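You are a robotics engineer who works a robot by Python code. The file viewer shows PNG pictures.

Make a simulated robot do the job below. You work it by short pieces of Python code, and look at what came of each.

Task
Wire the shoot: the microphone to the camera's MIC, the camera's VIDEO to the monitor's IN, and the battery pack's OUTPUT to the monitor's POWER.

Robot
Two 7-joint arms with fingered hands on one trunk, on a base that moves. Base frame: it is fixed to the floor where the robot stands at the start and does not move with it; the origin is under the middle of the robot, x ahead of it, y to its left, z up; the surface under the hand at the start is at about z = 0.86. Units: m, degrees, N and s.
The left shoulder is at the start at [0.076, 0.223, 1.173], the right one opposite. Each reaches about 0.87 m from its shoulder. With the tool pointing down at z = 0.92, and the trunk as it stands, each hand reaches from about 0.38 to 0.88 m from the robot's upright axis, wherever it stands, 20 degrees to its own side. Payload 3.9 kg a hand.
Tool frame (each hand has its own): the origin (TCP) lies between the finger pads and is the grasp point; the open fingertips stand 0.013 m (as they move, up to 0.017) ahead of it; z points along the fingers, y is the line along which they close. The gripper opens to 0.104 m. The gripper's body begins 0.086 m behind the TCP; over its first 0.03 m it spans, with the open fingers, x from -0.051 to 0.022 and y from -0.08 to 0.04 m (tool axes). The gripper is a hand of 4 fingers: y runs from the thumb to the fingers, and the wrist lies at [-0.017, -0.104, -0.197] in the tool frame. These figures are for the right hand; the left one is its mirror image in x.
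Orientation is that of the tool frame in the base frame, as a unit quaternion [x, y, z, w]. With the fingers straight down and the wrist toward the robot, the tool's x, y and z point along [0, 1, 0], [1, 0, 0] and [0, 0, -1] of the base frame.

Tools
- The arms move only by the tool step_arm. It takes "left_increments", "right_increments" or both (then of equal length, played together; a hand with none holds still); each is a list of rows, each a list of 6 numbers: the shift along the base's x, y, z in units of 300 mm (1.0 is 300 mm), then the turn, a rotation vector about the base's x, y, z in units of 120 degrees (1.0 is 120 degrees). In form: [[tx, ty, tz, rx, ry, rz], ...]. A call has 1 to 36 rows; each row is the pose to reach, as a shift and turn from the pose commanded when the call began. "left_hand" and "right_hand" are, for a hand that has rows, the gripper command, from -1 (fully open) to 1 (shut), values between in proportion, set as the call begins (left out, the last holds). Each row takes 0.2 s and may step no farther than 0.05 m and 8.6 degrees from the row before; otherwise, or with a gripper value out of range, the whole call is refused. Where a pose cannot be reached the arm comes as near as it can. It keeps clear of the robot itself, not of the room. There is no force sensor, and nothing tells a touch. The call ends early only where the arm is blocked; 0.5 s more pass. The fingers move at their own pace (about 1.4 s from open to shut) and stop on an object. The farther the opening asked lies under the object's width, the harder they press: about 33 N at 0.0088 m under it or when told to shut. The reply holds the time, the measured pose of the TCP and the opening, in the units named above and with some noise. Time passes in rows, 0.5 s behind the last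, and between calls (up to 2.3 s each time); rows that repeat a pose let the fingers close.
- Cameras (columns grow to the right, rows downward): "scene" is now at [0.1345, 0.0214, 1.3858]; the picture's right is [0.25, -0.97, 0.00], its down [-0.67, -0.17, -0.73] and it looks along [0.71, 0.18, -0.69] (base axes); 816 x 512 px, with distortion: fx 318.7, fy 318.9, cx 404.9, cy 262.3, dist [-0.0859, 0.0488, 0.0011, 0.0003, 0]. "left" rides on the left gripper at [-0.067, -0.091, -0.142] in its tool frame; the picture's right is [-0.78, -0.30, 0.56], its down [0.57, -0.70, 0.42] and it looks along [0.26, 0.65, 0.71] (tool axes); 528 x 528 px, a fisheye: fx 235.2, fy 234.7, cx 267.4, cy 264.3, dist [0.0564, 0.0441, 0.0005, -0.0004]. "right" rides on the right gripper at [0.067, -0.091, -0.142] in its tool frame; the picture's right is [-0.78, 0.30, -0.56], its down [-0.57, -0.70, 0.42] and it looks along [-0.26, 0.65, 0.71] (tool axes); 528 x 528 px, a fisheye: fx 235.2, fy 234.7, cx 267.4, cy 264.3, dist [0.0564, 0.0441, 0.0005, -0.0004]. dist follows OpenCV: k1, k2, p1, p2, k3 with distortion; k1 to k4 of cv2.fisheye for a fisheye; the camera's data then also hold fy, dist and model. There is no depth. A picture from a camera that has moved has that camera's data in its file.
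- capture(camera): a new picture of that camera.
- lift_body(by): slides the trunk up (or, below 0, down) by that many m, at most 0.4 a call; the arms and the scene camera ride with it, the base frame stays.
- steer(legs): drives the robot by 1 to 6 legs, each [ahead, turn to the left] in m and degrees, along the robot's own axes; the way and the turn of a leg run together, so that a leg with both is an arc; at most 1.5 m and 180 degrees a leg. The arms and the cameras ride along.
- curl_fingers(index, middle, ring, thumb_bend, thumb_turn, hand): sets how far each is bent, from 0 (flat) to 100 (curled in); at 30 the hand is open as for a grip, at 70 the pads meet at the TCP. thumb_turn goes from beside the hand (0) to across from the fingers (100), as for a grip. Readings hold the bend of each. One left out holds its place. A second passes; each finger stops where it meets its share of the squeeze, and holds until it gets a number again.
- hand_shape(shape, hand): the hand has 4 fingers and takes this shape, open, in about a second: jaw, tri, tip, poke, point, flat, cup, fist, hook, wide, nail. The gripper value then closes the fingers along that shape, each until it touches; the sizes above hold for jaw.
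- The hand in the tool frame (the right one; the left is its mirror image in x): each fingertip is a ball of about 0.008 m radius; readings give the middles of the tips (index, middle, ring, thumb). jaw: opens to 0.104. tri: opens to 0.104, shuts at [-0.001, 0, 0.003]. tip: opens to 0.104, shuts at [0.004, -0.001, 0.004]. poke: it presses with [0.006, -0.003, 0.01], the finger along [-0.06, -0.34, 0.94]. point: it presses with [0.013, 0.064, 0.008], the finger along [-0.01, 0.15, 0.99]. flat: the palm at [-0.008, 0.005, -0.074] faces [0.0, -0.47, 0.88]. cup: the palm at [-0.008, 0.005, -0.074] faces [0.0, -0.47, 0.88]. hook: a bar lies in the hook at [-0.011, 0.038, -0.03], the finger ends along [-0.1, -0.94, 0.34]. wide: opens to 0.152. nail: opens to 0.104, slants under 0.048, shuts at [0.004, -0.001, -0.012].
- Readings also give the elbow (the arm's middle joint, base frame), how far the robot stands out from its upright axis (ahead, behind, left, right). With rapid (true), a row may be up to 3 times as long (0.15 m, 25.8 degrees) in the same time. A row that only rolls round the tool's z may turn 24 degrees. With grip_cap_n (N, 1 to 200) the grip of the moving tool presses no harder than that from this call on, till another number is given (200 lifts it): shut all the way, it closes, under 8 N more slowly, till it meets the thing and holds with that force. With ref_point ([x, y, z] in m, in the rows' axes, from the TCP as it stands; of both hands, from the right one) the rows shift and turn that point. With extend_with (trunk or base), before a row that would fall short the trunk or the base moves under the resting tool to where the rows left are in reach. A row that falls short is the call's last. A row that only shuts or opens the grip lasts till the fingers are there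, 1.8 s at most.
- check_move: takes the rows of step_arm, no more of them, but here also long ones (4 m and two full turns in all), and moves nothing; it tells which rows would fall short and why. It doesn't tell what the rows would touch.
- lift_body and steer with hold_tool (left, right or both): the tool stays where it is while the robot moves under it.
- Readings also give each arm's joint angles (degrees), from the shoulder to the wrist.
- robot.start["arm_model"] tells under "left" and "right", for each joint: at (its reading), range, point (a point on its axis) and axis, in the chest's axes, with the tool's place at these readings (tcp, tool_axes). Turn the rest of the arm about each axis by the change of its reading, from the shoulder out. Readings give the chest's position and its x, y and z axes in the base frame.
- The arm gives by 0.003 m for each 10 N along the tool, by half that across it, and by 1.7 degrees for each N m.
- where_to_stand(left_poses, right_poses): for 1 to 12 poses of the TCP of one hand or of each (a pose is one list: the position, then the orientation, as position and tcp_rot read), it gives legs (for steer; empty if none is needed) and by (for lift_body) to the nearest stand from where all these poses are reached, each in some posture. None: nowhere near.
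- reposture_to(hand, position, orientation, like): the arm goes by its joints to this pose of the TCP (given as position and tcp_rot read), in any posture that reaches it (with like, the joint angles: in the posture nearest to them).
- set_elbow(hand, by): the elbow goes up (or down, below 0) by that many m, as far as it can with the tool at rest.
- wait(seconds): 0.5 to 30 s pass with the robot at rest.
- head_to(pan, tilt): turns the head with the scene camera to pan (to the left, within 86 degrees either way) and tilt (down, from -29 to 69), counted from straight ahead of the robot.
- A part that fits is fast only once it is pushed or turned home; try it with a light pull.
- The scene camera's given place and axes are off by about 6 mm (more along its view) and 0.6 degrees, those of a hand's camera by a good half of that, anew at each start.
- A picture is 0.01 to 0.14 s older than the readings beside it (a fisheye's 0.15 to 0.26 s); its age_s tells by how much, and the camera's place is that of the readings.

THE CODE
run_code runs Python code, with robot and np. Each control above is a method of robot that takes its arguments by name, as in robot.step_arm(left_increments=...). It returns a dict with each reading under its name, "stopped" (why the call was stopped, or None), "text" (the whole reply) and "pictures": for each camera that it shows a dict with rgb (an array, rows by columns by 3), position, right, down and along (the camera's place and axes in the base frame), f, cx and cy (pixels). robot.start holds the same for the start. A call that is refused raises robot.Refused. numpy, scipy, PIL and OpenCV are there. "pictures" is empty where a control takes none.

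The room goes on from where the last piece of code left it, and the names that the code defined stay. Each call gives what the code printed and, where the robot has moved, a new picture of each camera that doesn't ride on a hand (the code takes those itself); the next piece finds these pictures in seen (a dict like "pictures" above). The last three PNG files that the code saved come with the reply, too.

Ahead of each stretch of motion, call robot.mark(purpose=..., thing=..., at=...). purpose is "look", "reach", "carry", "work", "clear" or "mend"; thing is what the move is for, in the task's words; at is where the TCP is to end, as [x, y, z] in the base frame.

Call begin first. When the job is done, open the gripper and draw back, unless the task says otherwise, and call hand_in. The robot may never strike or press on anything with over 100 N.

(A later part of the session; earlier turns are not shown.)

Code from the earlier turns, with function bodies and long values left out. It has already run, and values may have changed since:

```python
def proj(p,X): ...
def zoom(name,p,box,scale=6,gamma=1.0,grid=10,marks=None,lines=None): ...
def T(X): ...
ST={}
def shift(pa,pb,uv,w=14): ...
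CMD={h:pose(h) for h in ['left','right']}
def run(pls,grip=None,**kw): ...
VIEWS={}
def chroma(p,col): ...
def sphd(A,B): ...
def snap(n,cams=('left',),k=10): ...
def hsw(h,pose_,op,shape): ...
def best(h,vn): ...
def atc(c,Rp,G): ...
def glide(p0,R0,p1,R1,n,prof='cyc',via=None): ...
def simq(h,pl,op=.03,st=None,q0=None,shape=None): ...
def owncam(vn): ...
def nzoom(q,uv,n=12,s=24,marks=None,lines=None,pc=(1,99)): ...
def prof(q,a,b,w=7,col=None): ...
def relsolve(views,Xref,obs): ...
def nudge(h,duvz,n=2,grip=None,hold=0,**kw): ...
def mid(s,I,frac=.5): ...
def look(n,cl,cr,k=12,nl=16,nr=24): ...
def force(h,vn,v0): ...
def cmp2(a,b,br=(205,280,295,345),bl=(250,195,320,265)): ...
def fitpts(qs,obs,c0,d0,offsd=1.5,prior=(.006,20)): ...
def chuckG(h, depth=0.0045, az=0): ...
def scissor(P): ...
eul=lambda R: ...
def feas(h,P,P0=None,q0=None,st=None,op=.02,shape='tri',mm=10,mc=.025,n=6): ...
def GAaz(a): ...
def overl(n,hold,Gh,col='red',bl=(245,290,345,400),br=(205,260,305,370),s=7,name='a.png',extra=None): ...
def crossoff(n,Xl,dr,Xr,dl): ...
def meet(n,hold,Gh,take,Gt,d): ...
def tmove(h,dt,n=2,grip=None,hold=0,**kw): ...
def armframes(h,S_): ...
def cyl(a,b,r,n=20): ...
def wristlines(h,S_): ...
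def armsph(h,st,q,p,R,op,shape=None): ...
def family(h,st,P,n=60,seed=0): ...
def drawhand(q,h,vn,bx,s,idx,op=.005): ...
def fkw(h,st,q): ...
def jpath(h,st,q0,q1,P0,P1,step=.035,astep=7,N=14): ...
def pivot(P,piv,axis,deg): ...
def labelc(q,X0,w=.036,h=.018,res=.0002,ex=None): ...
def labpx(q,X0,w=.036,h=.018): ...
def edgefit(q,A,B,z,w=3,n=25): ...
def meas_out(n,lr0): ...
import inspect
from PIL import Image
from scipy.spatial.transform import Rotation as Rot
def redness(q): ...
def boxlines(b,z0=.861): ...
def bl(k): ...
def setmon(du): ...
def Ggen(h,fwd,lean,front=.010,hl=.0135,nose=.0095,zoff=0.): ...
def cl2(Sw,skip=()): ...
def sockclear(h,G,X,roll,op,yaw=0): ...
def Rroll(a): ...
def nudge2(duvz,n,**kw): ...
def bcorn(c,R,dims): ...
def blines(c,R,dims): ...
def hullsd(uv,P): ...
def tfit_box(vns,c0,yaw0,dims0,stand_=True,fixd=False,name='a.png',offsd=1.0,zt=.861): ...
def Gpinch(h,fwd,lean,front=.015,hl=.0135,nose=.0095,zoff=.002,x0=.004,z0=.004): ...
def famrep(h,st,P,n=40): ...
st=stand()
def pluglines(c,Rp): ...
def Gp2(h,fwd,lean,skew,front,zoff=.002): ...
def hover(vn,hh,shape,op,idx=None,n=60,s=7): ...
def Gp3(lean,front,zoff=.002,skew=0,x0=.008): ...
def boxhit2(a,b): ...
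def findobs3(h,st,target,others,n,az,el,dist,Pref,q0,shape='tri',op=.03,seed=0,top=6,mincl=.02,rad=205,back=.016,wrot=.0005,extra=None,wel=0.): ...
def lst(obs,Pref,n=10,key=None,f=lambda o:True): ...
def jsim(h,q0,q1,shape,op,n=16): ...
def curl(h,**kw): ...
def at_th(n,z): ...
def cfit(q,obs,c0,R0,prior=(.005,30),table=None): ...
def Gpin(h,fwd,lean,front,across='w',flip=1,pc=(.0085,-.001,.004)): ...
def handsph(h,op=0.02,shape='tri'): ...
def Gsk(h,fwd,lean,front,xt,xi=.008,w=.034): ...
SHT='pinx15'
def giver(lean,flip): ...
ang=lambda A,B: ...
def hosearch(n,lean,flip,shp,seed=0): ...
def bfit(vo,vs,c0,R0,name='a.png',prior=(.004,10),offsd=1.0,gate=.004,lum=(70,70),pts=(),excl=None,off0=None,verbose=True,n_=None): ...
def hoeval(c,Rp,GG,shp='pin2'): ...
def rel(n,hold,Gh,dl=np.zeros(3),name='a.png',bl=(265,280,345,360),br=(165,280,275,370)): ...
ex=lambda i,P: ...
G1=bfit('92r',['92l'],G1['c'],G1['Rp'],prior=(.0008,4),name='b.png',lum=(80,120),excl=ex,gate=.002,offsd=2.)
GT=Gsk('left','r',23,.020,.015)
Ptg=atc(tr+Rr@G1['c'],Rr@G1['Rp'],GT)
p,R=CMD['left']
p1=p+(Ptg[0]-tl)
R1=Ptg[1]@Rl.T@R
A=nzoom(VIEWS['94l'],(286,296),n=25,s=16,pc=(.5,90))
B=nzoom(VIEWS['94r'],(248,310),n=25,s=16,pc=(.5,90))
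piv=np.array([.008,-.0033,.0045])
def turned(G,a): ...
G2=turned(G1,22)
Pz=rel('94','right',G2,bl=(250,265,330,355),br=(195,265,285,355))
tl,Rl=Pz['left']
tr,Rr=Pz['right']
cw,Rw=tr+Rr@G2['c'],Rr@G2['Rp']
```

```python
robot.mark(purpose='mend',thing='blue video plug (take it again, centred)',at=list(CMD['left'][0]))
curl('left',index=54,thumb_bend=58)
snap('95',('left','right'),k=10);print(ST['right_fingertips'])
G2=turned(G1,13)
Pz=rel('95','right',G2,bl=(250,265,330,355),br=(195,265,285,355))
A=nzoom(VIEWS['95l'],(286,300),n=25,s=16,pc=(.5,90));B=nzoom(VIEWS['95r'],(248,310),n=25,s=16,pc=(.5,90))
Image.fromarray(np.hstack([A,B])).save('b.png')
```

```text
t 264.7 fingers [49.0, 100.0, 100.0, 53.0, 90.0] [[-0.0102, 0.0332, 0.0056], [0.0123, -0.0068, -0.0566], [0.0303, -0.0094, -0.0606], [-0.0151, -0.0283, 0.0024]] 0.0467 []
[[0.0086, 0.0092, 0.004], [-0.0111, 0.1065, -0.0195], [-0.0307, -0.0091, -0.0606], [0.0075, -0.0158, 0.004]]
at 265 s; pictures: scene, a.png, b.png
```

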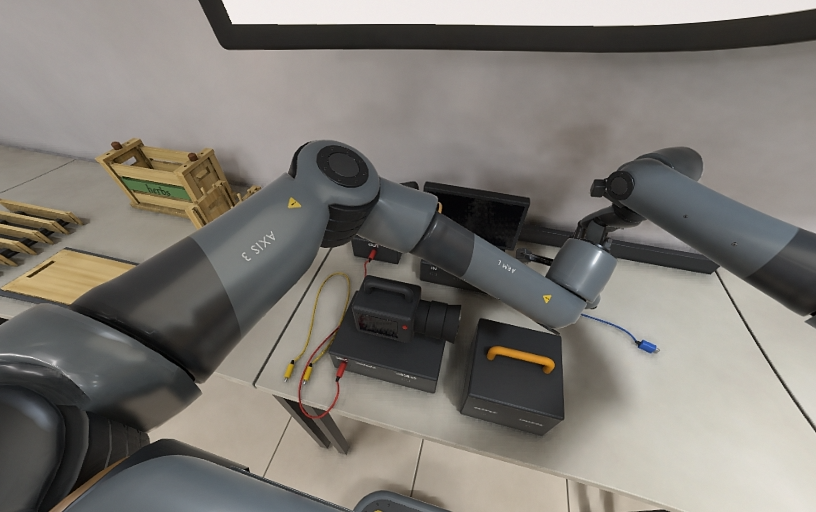

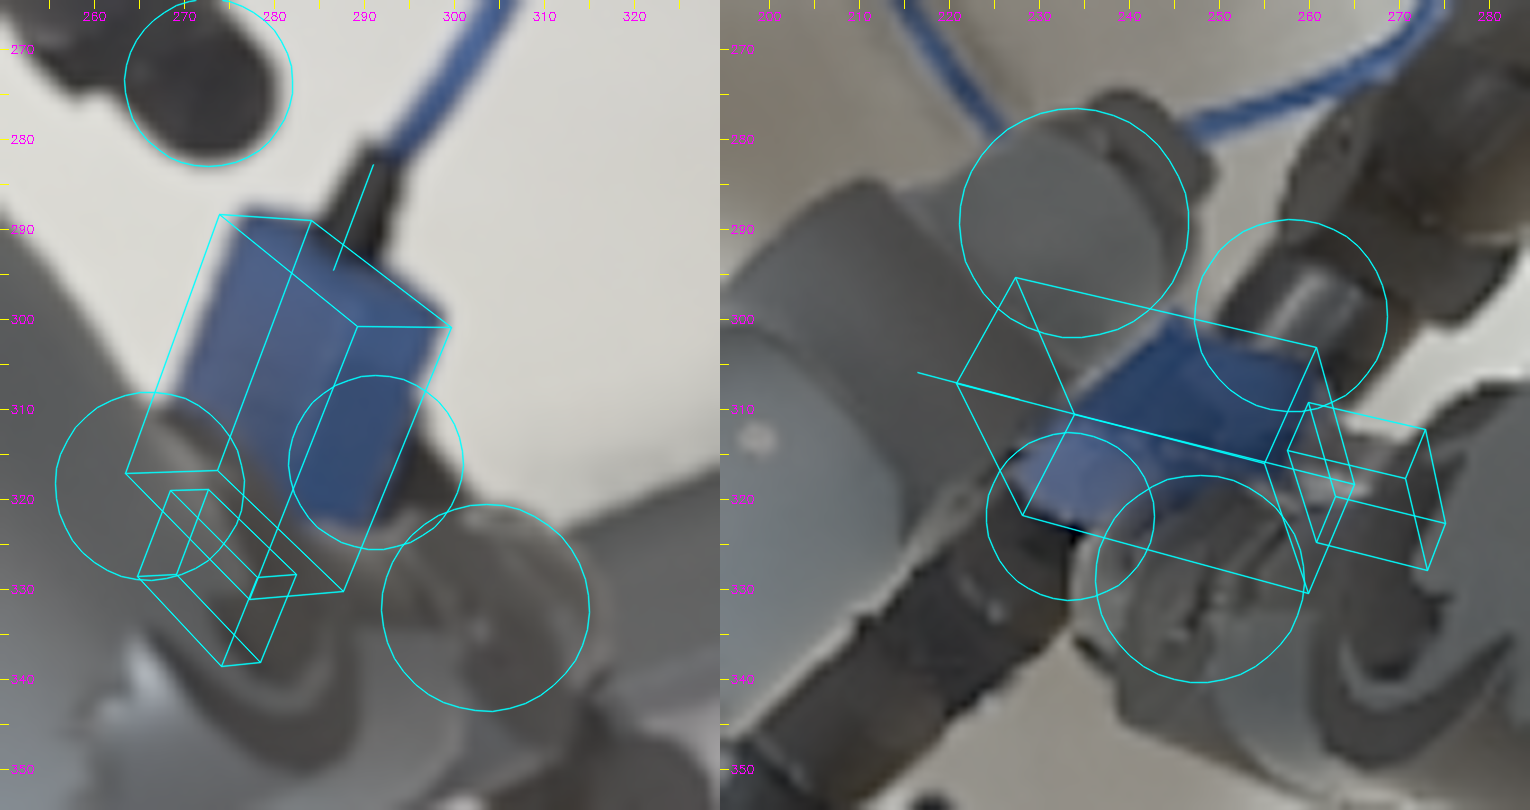

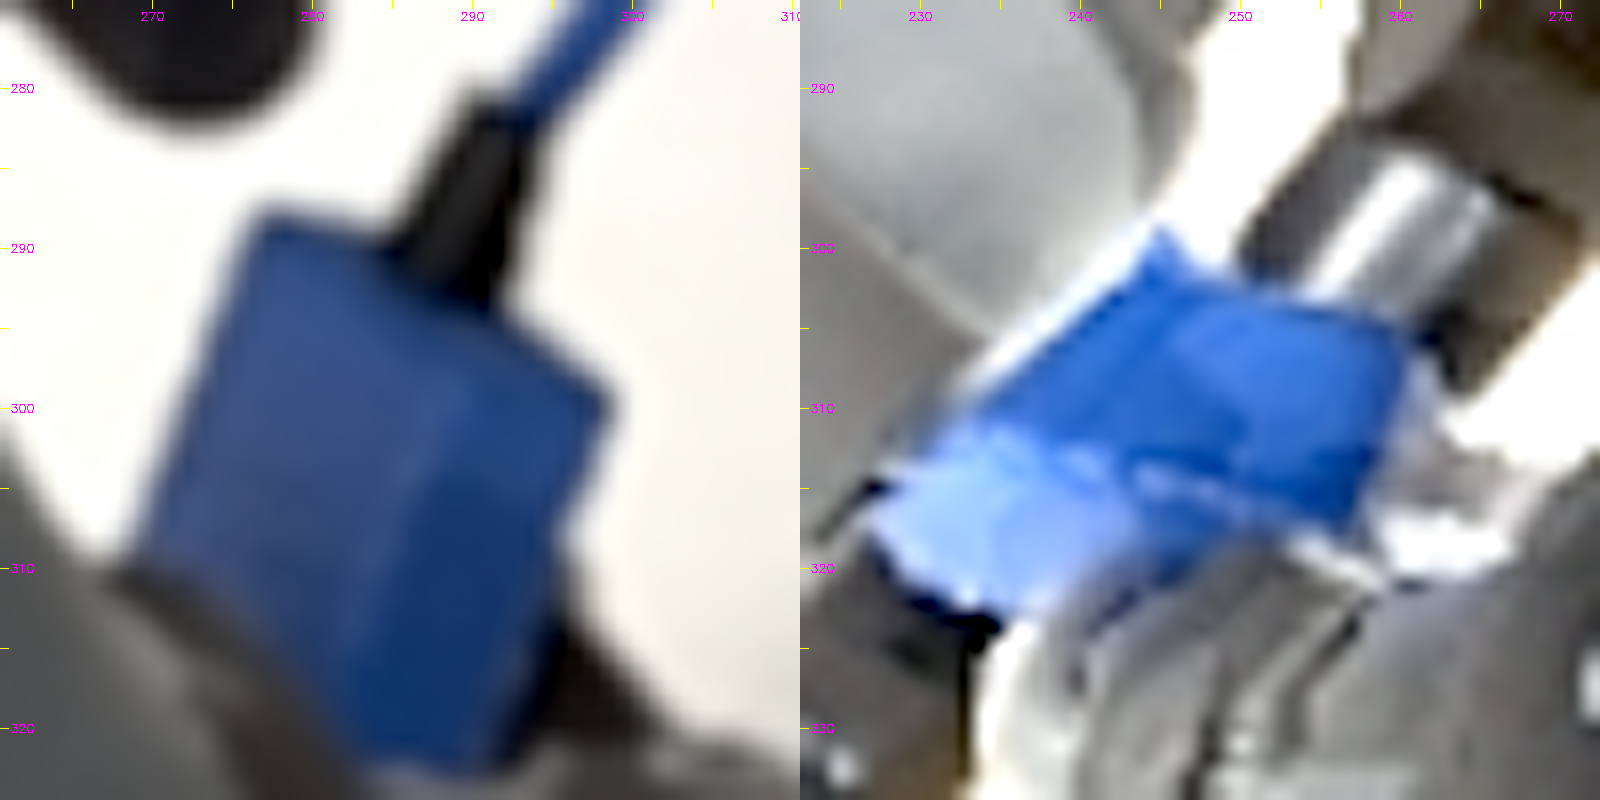

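```python
ex=lambda i,P:(P[:,0]>0) if i==0 else ((P[:,0]>283)&(P[:,0]<293)&(P[:,1]<296))|(P[:,1]<286)|(P[:,1]>309)
G2=bfit('95r',['95l'],G2['c'],G2['Rp'],prior=(.001,4),name='b.png',lum=(80,120),excl=ex,gate=.003,offsd=1.,off0=[.4,.4],pts=[(0,(1,1,-1),(261.3,304.8)),(0,(1,1,1),(256.8,317.5)),(0,(-.3,1,1),(240,313.2)),(0,(-1,-1,1),(226.5,319.5)),(1,(-1,1,1),(289.5,297.8))])
tl,Rl=Pz['left'];tr,Rr=Pz['right'];cw,Rw=tr+Rr@G2['c'],Rr@G2['Rp']
for i in(0,3): print((Rw.T@(tl+Rl@np.array(ST['left_fingertips'][i])-cw)*1e3).round(1),(Rw.T@(tr+Rr@np.array(ST['right_fingertips'][i])-cw)*1e3).round(1))
GT=Gsk('left','r',23,.019,.0148,xi=.0085);GT['c']=GT['c']+[0,.001,0]
Ptg=atc(cw,Rw,GT);print((Rw.T@(Ptg[0]-tl)*1e3).round(1),(Rw.T@Rot.from_matrix(Ptg[1]@Rl.T).as_rotvec(degrees=True)).round(1),[round(float(sphd(hsw('right',(tr,Rr),.009,'pin2'),hsw('left',Ptg,op,SHT))),4) for op in(.018,.041)])
print(feas('left',Ptg,op=.03,shape=SHT,mc=.01))
```

```text
c [10.4 -1.2 11.4] moved (plug axes) [ 0.2 -3.7 -3. ] turned [ 9.  -1.6  1.5] off [1.  0.5] | world [0.6954 0.1119 1.0202] yaw,roll,pitch [-65.9 -67.1  34.7]
[-19.2 -24.4   2.9] [  5.6   2.2 -11.4]
[ 1.5 33.7 -0.9] [ 8.4  5.4 13.3]
[ 1.8 -5.4 -1.6] [ 8.7 -0.4 15.3] [0.0037, 0.0097]
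(None, array([  80.70937754,   10.32881421, -101.4975478 ,   79.19828101,
         16.68526515,  -49.38144822,  -42.15688915]))
at 265 s; pictures: b.png
```

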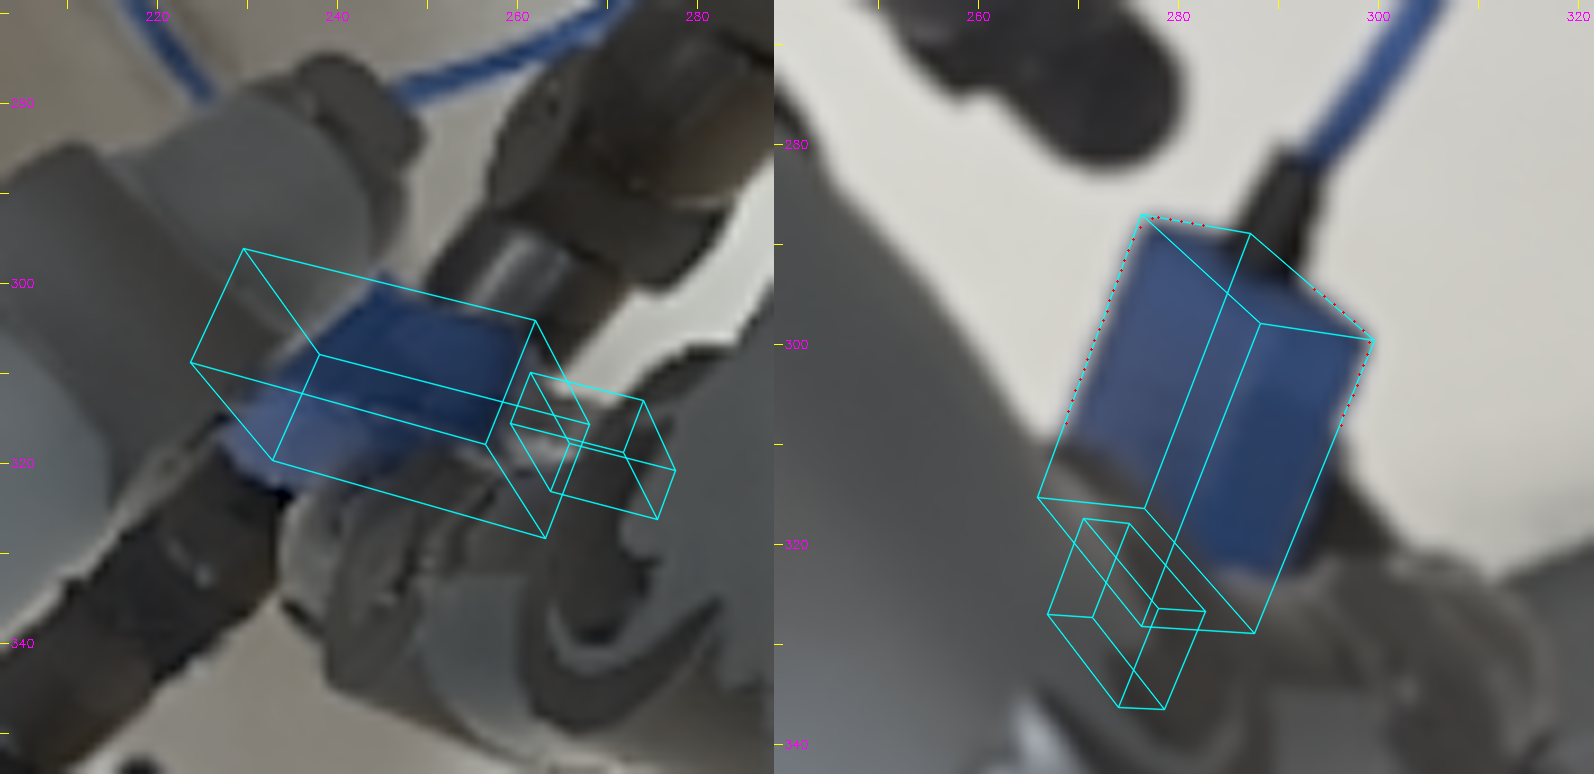

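```python
src=inspect.getsource(bfit)
src=src.replace("r=[x[:3]/prior[0],x[3:6]/prior[1],(x[6:]-off0)/offsd]","r=[R0.T@x[:3]/np.array(prior[0]),R0.T@x[3:6]/np.array(prior[1]),(x[6:]-off0)/offsd]*4")
exec(src)
G2=turned(G1,14)
ex=lambda i,P:~((P[:,1]>317)&(P[:,0]<236)|((P[:,0]>248)&(P[:,0]<259)&(P[:,1]<306))) if i==0 else ((P[:,0]>283)&(P[:,0]<293)&(P[:,1]<296))|(P[:,1]<286)|(P[:,1]>309)
G2=bfit('95r',['95l'],G2['c'],G2['Rp'],prior=([.003,.003,.0004],[2,2,10]),name='b.png',lum=(0,120),excl=ex,gate=.004,offsd=2.,off0=[.4,.4],pts=[(0,(1,1,-1),(261.3,304.8)),(0,(1,1,1),(256.8,317.5)),(0,(-.3,1,1),(240,313.2))])
q=VIEWS['95r'];m=chroma(q,'blue');p_=dict(q);p_['rgbf']=np.repeat((np.clip(m/m[295:325,225:265].max(),0,1)*255)[...,None],3,-1).astype(np.float32)
zoom('a.png',p_,(215,285,275,335),14,1,grid=5);
```

```text
c [11.5 -3.3 10.4] moved (plug axes) [ 0.1 -2.1 -0.9] turned [ 8.3  1.5 -0.8] off [ 2.  -0.1] | world [0.694  0.1126 1.0222] yaw,roll,pitch [-63.3 -65.   32.1]
at 265 s; pictures: b.png, a.png
```

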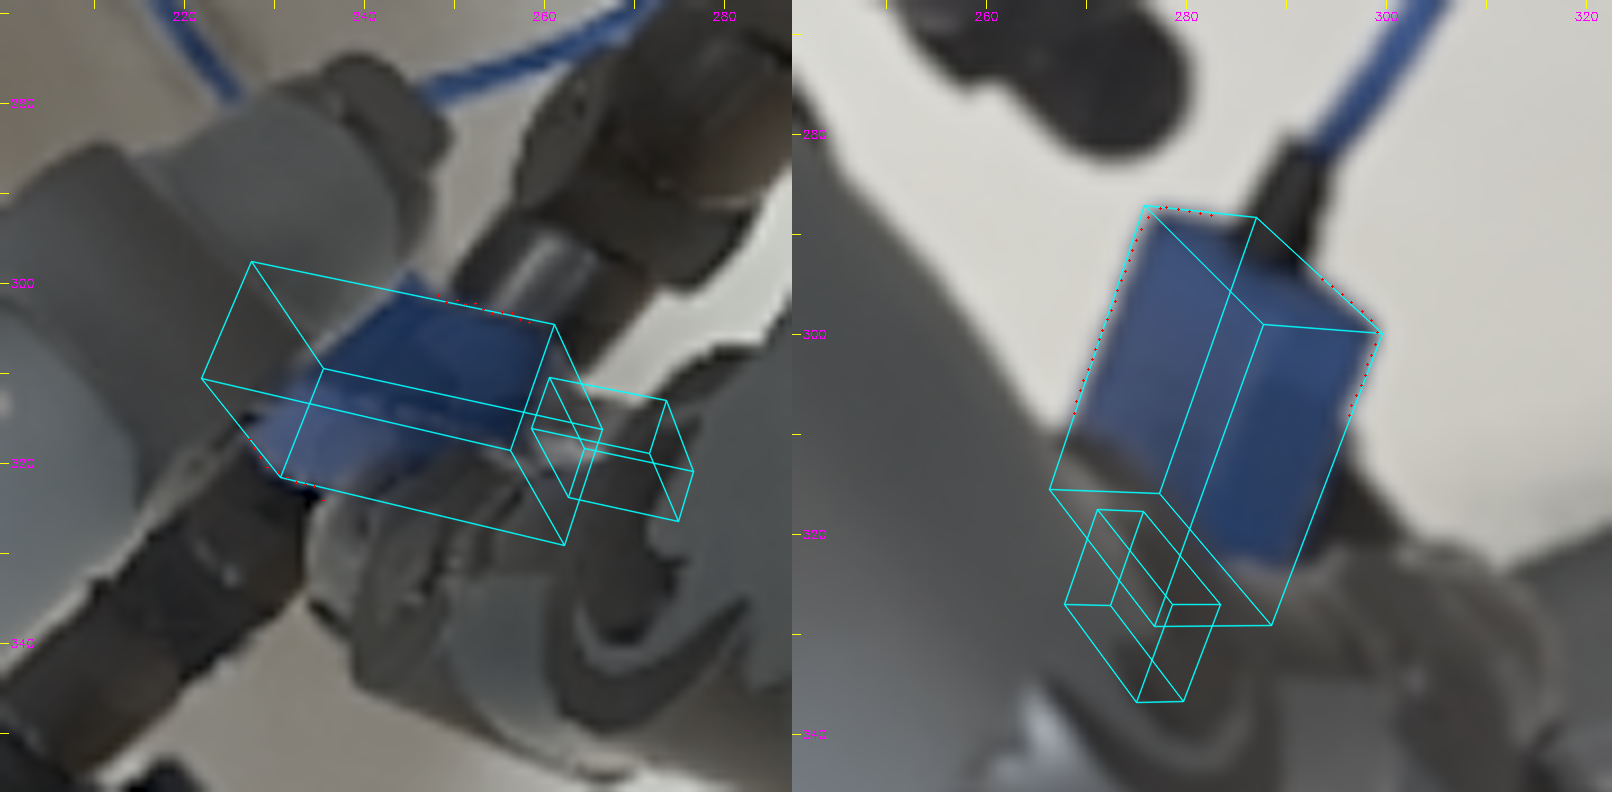

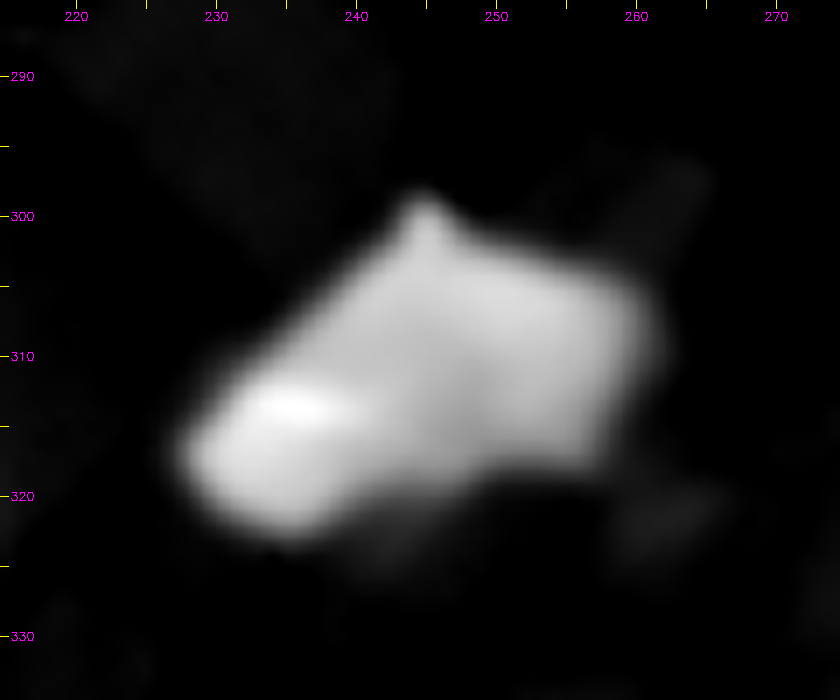

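```python
tl,Rl=best('left','95l');tr,Rr=best('right','95r');cw,Rw=tr+Rr@G2['c'],Rr@G2['Rp']
q=owncam('95l');cl_=Rl.T@(cw-tl);J=np.array([proj(q,cl_+1e-3*e)[0]-proj(q,cl_)[0] for e in np.eye(3)]).T
dl=np.linalg.pinv(J)@G2['off']*1e-3;print('cross offset (left tool)',(dl*1e3).round(1))
cw2=cw+Rl@dl
for i in(0,3): print((Rw.T@(tl+Rl@np.array(ST['left_fingertips'][i])-cw2)*1e3).round(1),(Rw.T@(tr+Rr@np.array(ST['right_fingertips'][i])-cw)*1e3).round(1))
Ptg=atc(cw2,Rw,GT);print((Rw.T@(Ptg[0]-tl)*1e3).round(1),(Rw.T@Rot.from_matrix(Ptg[1]@Rl.T).as_rotvec(degrees=True)).round(1),[round(float(sphd(hsw('right',(tr+Rl@dl,Rr),.009,'pin2'),hsw('left',Ptg,op,SHT))),4) for op in(.018,.044)])
p,R=CMD['left'];p1=p+(Ptg[0]-tl);R1=Ptg[1]@Rl.T@R
pl=glide(p,R,p1,R1,4,'trap');SL,q_=simq('left',pl,op=.044);Ar=armsph('right',st,ST['right_joint angles'],tr,Rr,.009);print([round(float(sphd(s,Ar)),4) for s in SL],sphd(SL[-1][20:],Ar[20:]))
run({'left':pl},grip_cap_n=12)
snap('96',('left','right'),k=8);print(ST['left_bend'],ST['left_fingertips'])
Pz=rel('96','right',G2,dl=-Rl@dl,bl=(250,265,330,355),br=(195,265,285,355))
tl,Rl=Pz['left'];tr,Rr=Pz['right'];cw,Rw=tr+Rr@G2['c'],Rr@G2['Rp']
for i in(0,3): print((Rw.T@(tl+Rl@np.array(ST['left_fingertips'][i])-cw)*1e3).round(1),(Rw.T@(tr+Rr@np.array(ST['right_fingertips'][i])-cw)*1e3).round(1))
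```

```text
cross offset (left tool) [-1.3 -0.4  0.8]
[-18.1 -27.4   1.1] [  6.2   0.7 -12.9]
[ 1.3 31.3 -1. ] [ 7.6  3.7 11.9]
[ 1.8 -2.9 -1.1] [ 7.6  2.6 14. ] [0.0036, 0.0116]
left 4 rows err 0.0000 margin 33 q [  83.   10. -101.   80.   24.  -51.  -44.] elbow [0.44 0.48 1.27] {}
[0.0119, 0.0127, 0.0128, 0.0126] 0.07726452800809627
left t 265.9 uvz [0.6886 0.1078 1.0264] err mm [ 0.7 -0.   0. ] rot err [-0.    0.13  0.  ] open 0.0411 q [82.9, 10.1, -101.0, 79.9, 23.5, -50.8, -44.8] elbow [0.44 0.48 1.27] chest z 1.3057
["left joints allow a turn about the tool's z of: [50.0, -60.0]"]
[54.0, 100.0, 100.0, 56.0, 90.0] [[-0.0091, 0.0285, 0.0043], [0.0123, -0.0068, -0.0566], [0.0303, -0.0094, -0.0606], [-0.0151, -0.0283, 0.0024]]
[ -7.1 -27.8  -0.8] [  6.2   0.7 -12.9]
[-3.6 29.2  2.8] [ 7.6  3.7 11.9]
at 266 s; pictures: scene, a.png
```

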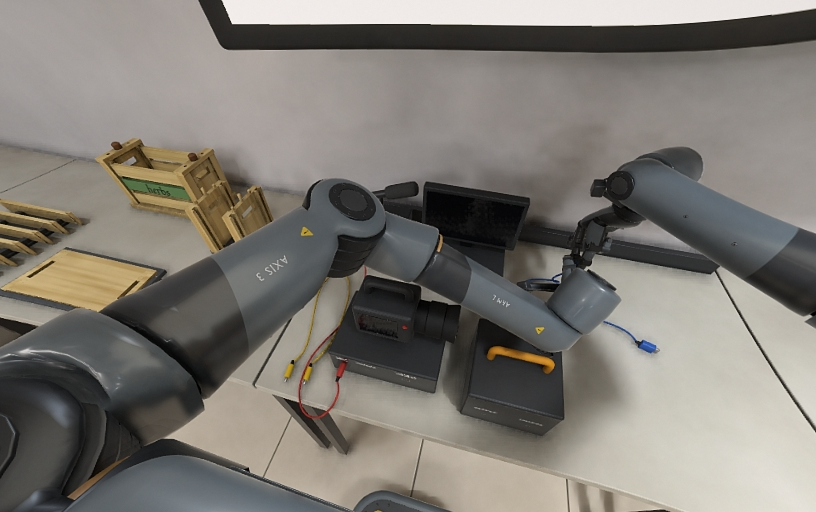

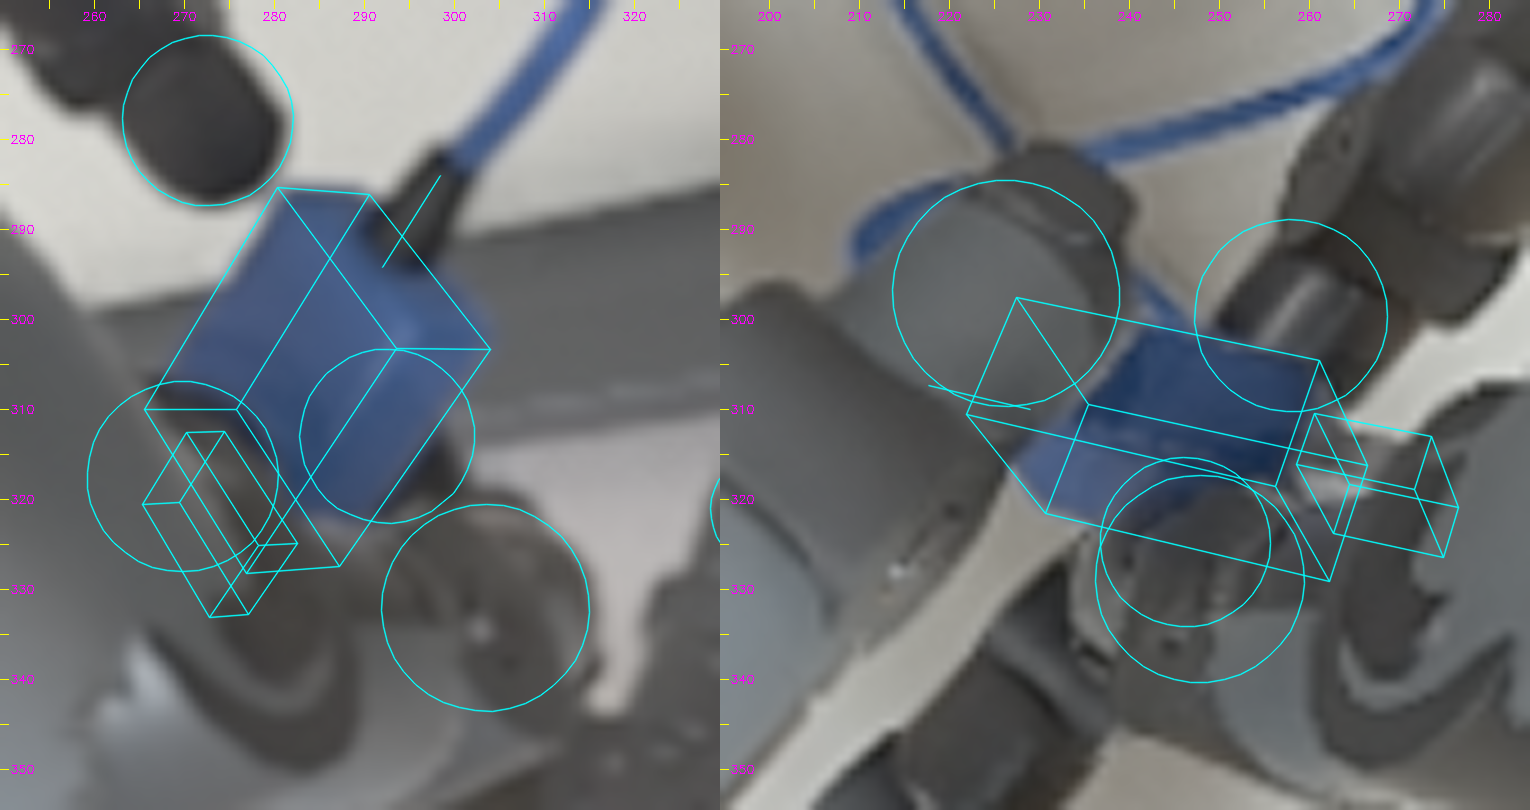

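```python
curl('left',index=67,thumb_bend=64)
snap('97',('left','right'),k=8);print(ST['right_fingertips'])
Pz=rel('97','right',G2,dl=-Rl@dl,bl=(250,265,330,355),br=(195,265,285,355))
tl,Rl=Pz['left'];tr,Rr=Pz['right'];cw,Rw=tr+Rr@G2['c'],Rr@G2['Rp']
for i in(0,3): print((Rw.T@(tl+Rl@np.array(ST['left_fingertips'][i])-cw)*1e3).round(1),(Rw.T@(tr+Rr@np.array(ST['right_fingertips'][i])-cw)*1e3).round(1))
```

```text
t 267.2 fingers [60.0, 100.0, 100.0, 63.0, 91.0] [[-0.0083, 0.0191, 0.0047], [0.0123, -0.0068, -0.0566], [0.0303, -0.0094, -0.0606], [-0.0138, -0.0177, 0.0035]] 0.0229 []
[[0.0086, 0.0092, 0.004], [-0.0111, 0.1065, -0.0195], [-0.0307, -0.0091, -0.0606], [0.0075, -0.0158, 0.004]]
[ -4.6 -18.8  -0.4] [  6.2   0.7 -12.9]
[-3.8 18.4  1.2] [ 7.6  3.7 11.9]
at 267 s; pictures: scene, a.png
```

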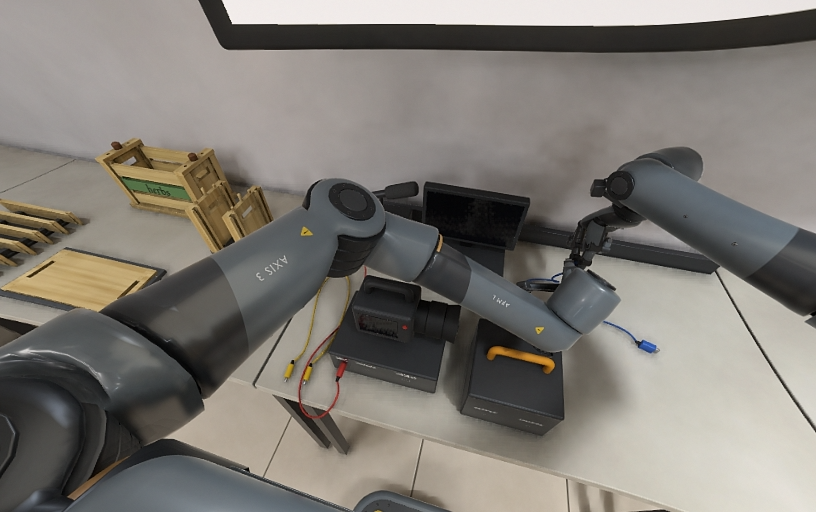

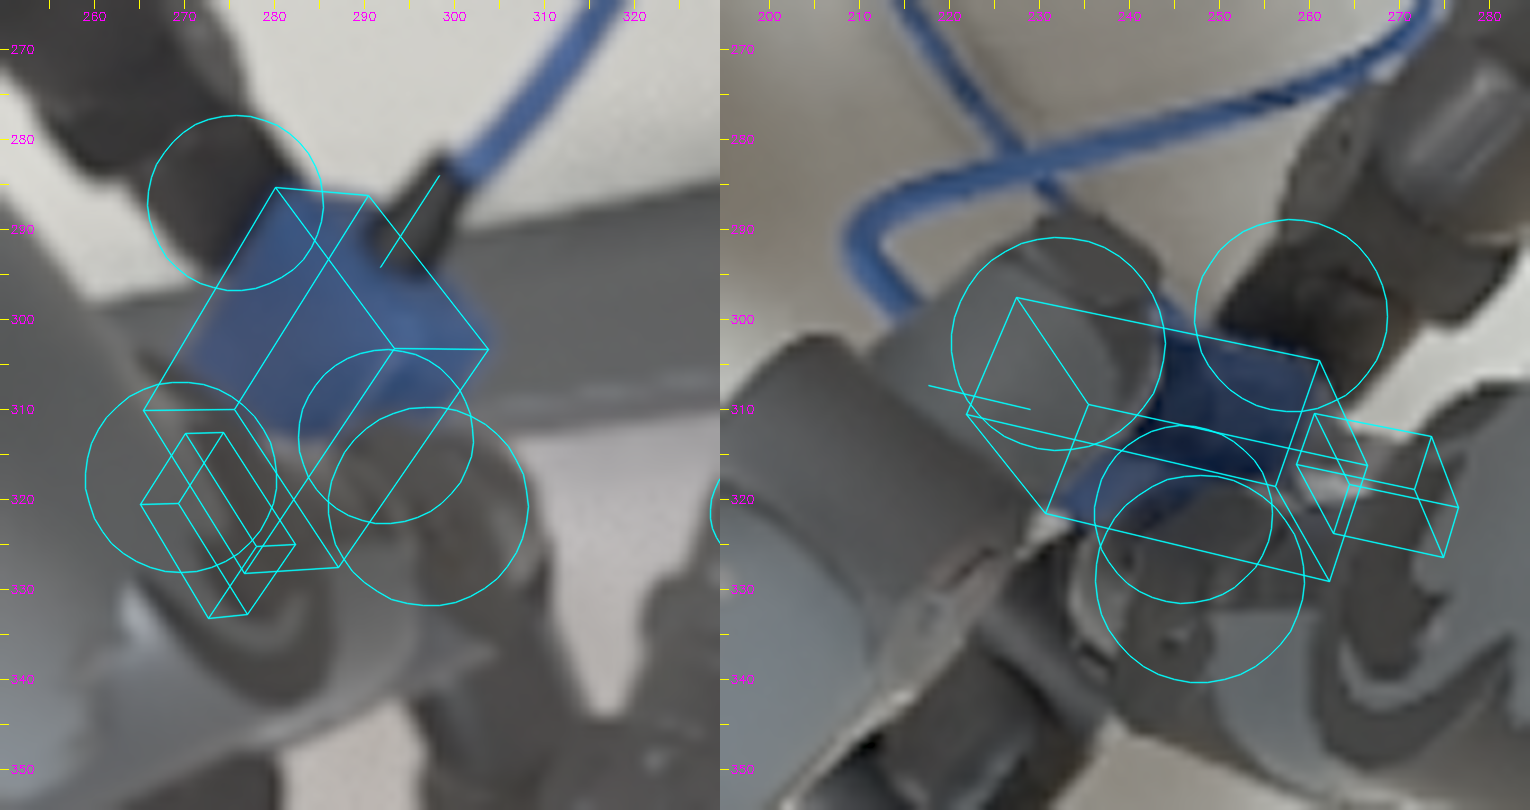

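```python
curl('left',index=70)
snap('98',('left',),k=4)
d_tips=np.linalg.norm(np.array(ST['left_fingertips'][0])-ST['left_fingertips'][3]);print(d_tips)
if d_tips<.0355:
    robot.mark(purpose='clear',thing='blue video plug (right hand lets go)',at=list(CMD['right'][0]-CMD['right'][1][:,2]*.06))
    curl('right',index=58,thumb_bend=58);print(ST['left_fingertips'])
snap('99',('left','right'),k=8)
Pz=rel('99','right',G2,dl=-Rl@dl,bl=(250,265,330,355),br=(195,265,285,355))
```

```text
t 268.1 fingers [61.0, 100.0, 100.0, 63.0, 91.0] [[-0.0084, 0.0165, 0.0057], [0.0123, -0.0068, -0.0566], [0.0303, -0.0094, -0.0606], [-0.0139, -0.0192, 0.0033]] 0.0209 []
0.0362008287197959
at 268 s; pictures: scene, a.png
```

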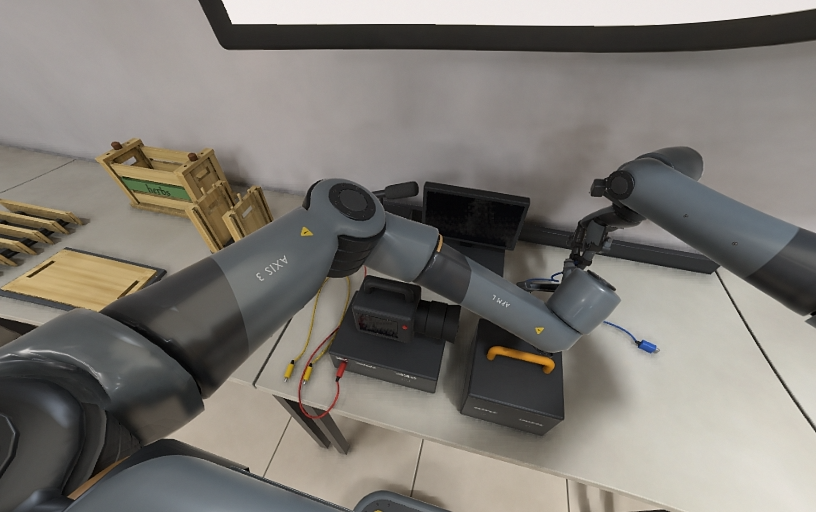

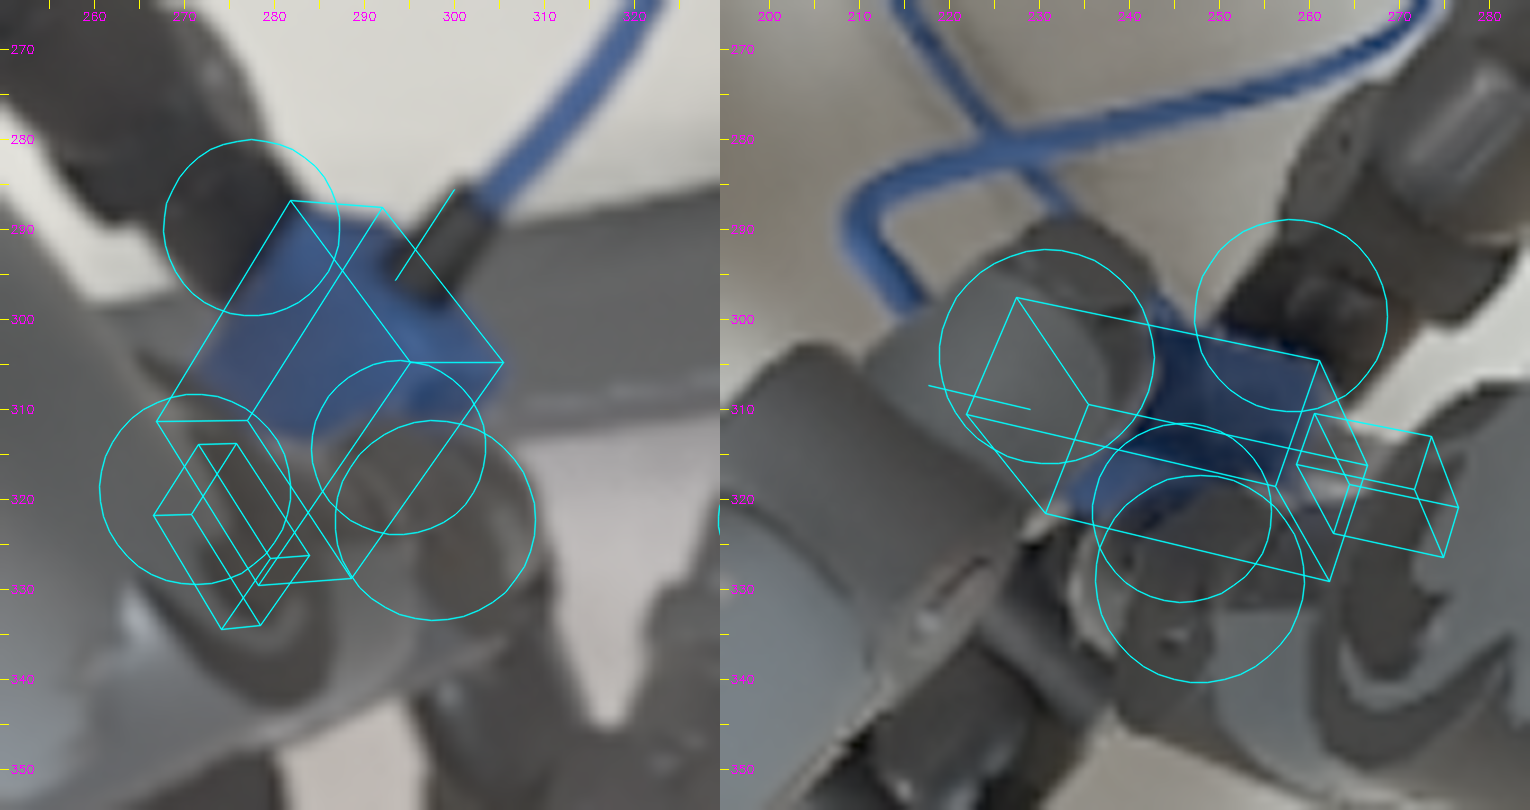

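```python
for uv in[(305,325),(280,338),(300,345),(275,285),(298,291),(270,310)]:
    print(uv,shift(VIEWS['97l'],VIEWS['99l'],uv,7).round(2),shift(VIEWS['98l'],VIEWS['99l'],uv,7).round(2))
for uv in[(232,292),(215,320),(250,308),(226,335),(240,340)]:
    print(uv,shift(VIEWS['97r'],VIEWS['99r'],uv,6).round(2))
Image.fromarray(np.hstack([nzoom(VIEWS[k],(290,308),n=26,s=10,pc=(.5,85)) for k in('96l','97l','99l')])).save('a.png')
```

```text
(305, 325) [0.17 0.49] [0.02 0.02]
(280, 338) [-0.09  0.1 ] [-0.    0.02]
(300, 345) [0.29 0.68] [-0.02 -0.01]
(275, 285) [0.85 3.36] [ 0.01 -0.02]
(298, 291) [3.14 2.49] [-0.01 -0.01]
(270, 310) [0.19 0.43] [-0.01 -0.02]
(232, 292) [-0.45  0.56]
(215, 320) [-0.64  1.07]
(250, 308) [-0.01 -0.33]
(226, 335) [-0.25 -0.14]
(240, 340) [-0.29 -0.12]
at 268 s; pictures: a.png
```

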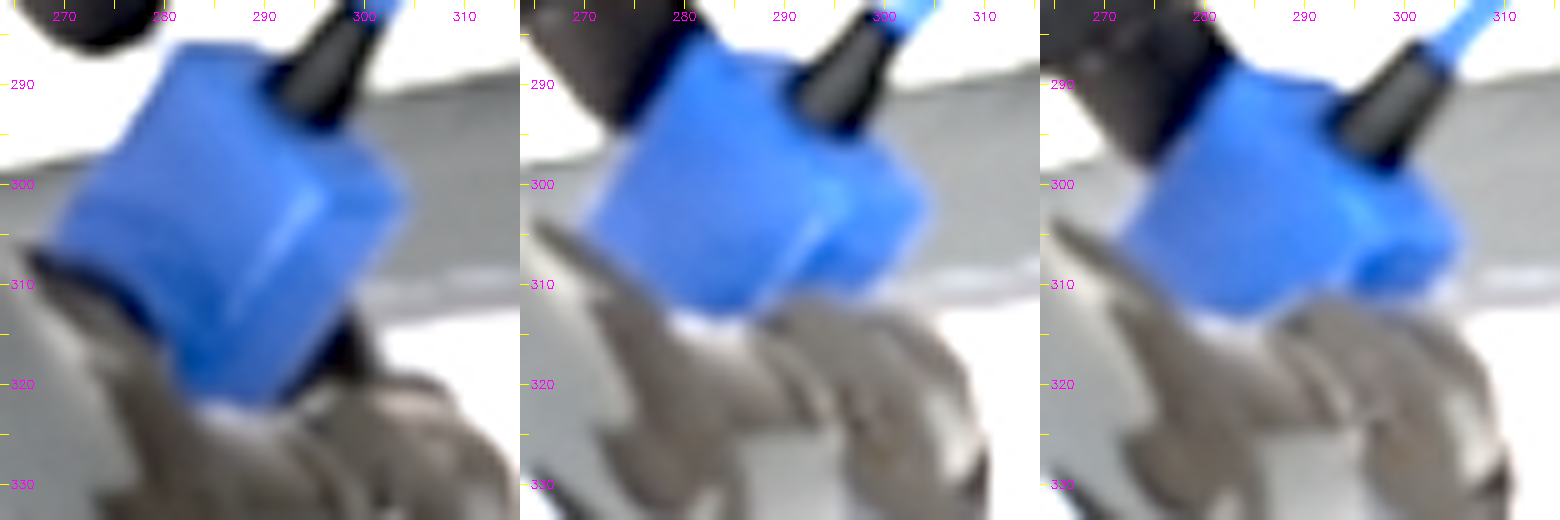

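```python
curl('left',thumb_bend=66)
snap('100',('left','right'),k=8)
print(np.linalg.norm(np.array(ST['left_fingertips'][0])-ST['left_fingertips'][3]))
for uv in[(305,325),(300,345),(275,285),(298,291)]: print(uv,shift(VIEWS['99l'],VIEWS['100l'],uv,7).round(2))
Image.fromarray(np.hstack([nzoom(VIEWS[k],(290,305),n=26,s=10,pc=(.5,85)) for k in('97l','99l','100l')])).save('a.png')
```

```text
t 269.1 fingers [59.0, 100.0, 100.0, 68.0, 91.0] [[-0.008, 0.0192, 0.0065], [0.0123, -0.0068, -0.0566], [0.0303, -0.0094, -0.0606], [-0.0138, -0.0144, 0.0046]] 0.0188 []
0.03414981698340417
(305, 325) [-0.71 -3.33]
(300, 345) [-0.04 -1.29]
(275, 285) [-0.64 -1.62]
(298, 291) [-1.07 -2.01]
at 269 s; pictures: scene, a.png
```

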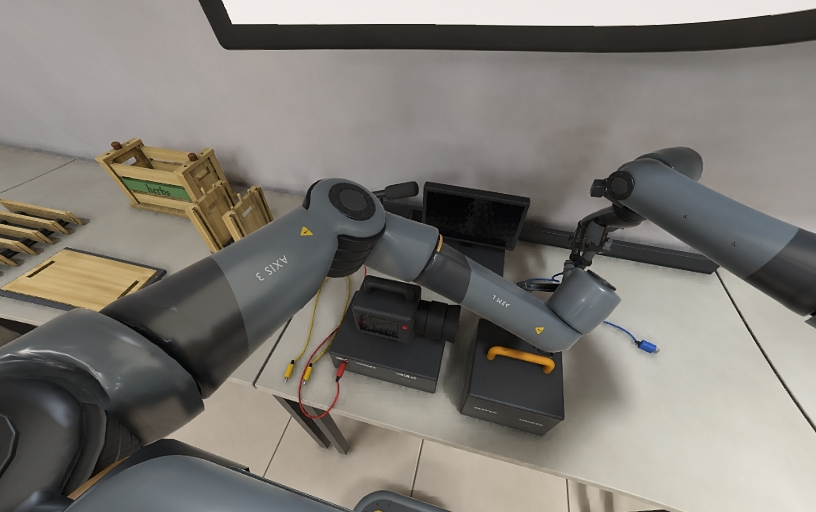

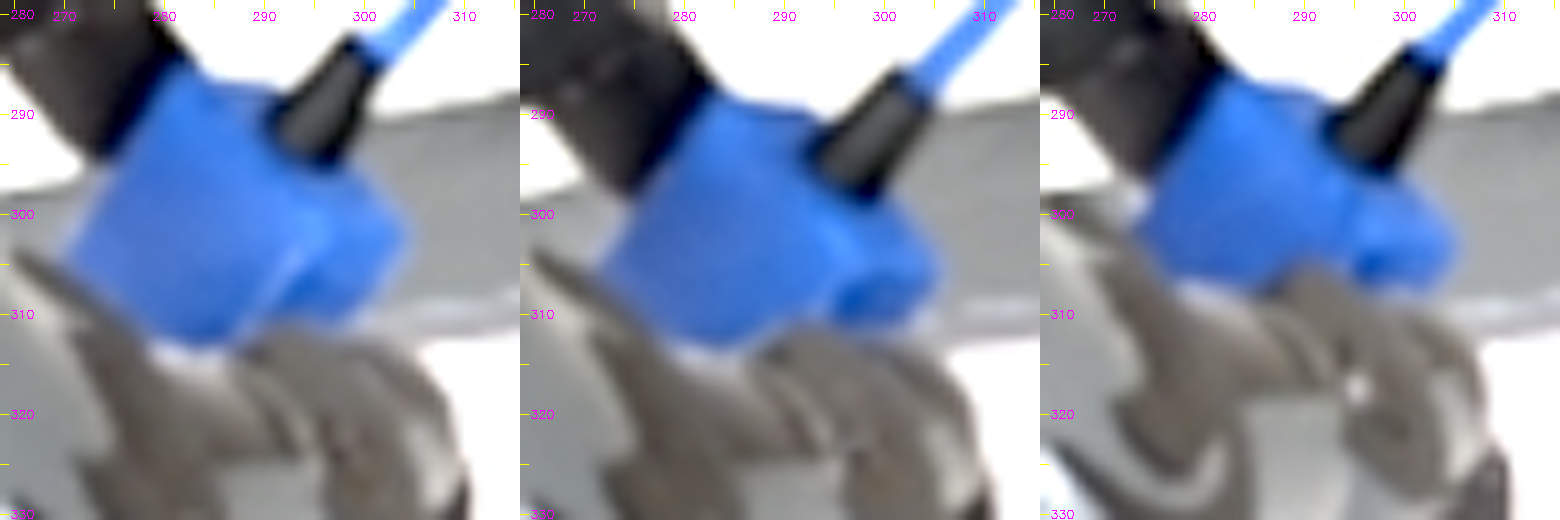

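```python
p,R=CMD['right']
robot.mark(purpose='clear',thing='blue video plug (right hand lets go)',at=list(p-R[:,2]*.05))
curl('right',index=57,thumb_bend=57);print(ST['left_fingertips'])
tl,Rl=best('left','100l');Al=armsph('left',st,ST['left_joint angles'],tl,Rl,.018)
dirn=-R[:,2]+.25*Rw[:,0];dirn/=np.linalg.norm(dirn)
pl=glide(p,R,p+dirn*.055,R,4,'trap');SR,_=simq('right',pl,op=.035);print([round(float(sphd(s,Al)),3) for s in SR])
run({'right':pl})
snap('101',('left','right','scene'),k=10);print(ST['left_fingertips'])
ex=lambda i,P:(((P[:,0]>291)&(P[:,1]<297))|(P[:,1]>306)|(P[:,1]<285)) if i==0 else np.zeros(len(P),bool)
GL=bfit('101l',['101r'],Rl.T@(cw-tl),Rl.T@Rw,prior=(.002,6),name='a.png',lum=(0,60),excl=ex,gate=.004,offsd=2.)
for i in(0,3): print((GL['Rp'].T@(np.array(ST['left_fingertips'][i])-GL['c'])*1e3).round(1))
print(GL['Rp'].round(3))
```

```text
t 270.4 fingers [59.0, 0.0, 100.0, 55.0, 94.0] [[0.0085, 0.0208, 0.0037], [-0.0111, 0.1065, -0.0195], [-0.0307, -0.0091, -0.0606], [0.0102, -0.0281, 0.0044]] 0.0342 []
[[-0.008, 0.0192, 0.0065], [0.0123, -0.0068, -0.0566], [0.0303, -0.0094, -0.0606], [-0.0138, -0.0144, 0.0046]]
right 4 rows err 0.0001 margin 33 q [ 69.  51. -59.  72.  84. -82.  27.] elbow [ 0.4  -0.06  1.29] {}
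[0.011, 0.023, 0.039, 0.045]
right t 271.6 uvz [0.7302 0.0897 1.0757] err mm [0.2 0.7 1.3] rot err [-0.29  0.14  0.01] open 0.0386 q [69.0, 50.3, -58.8, 70.9, 83.5, -82.5, 27.4] elbow [ 0.4  -0.05  1.28] chest z 1.3057
["right joints allow a turn about the tool's z of: [80.0, -40.0]"]
[[-0.008, 0.0192, 0.0065], [0.0123, -0.0068, -0.0566], [0.0303, -0.0094, -0.0606], [-0.0138, -0.0144, 0.0046]]
c [-7.7  0.5  8.6] moved (plug axes) [-0.1 -0.  -3.5] turned [ 0.4 -5.7  0.2] off [-0.1  2.3] | world [0.6974 0.1134 1.0207] yaw,roll,pitch [-69.4 -68.8  34.5]
[ -4.3 -18.3   1. ]
[-4.2 15.8  2.7]
[[ 0.938 -0.186  0.293]
 [-0.18  -0.982 -0.049]
 [ 0.297 -0.006 -0.955]]
at 272 s; pictures: scene, a.png
```

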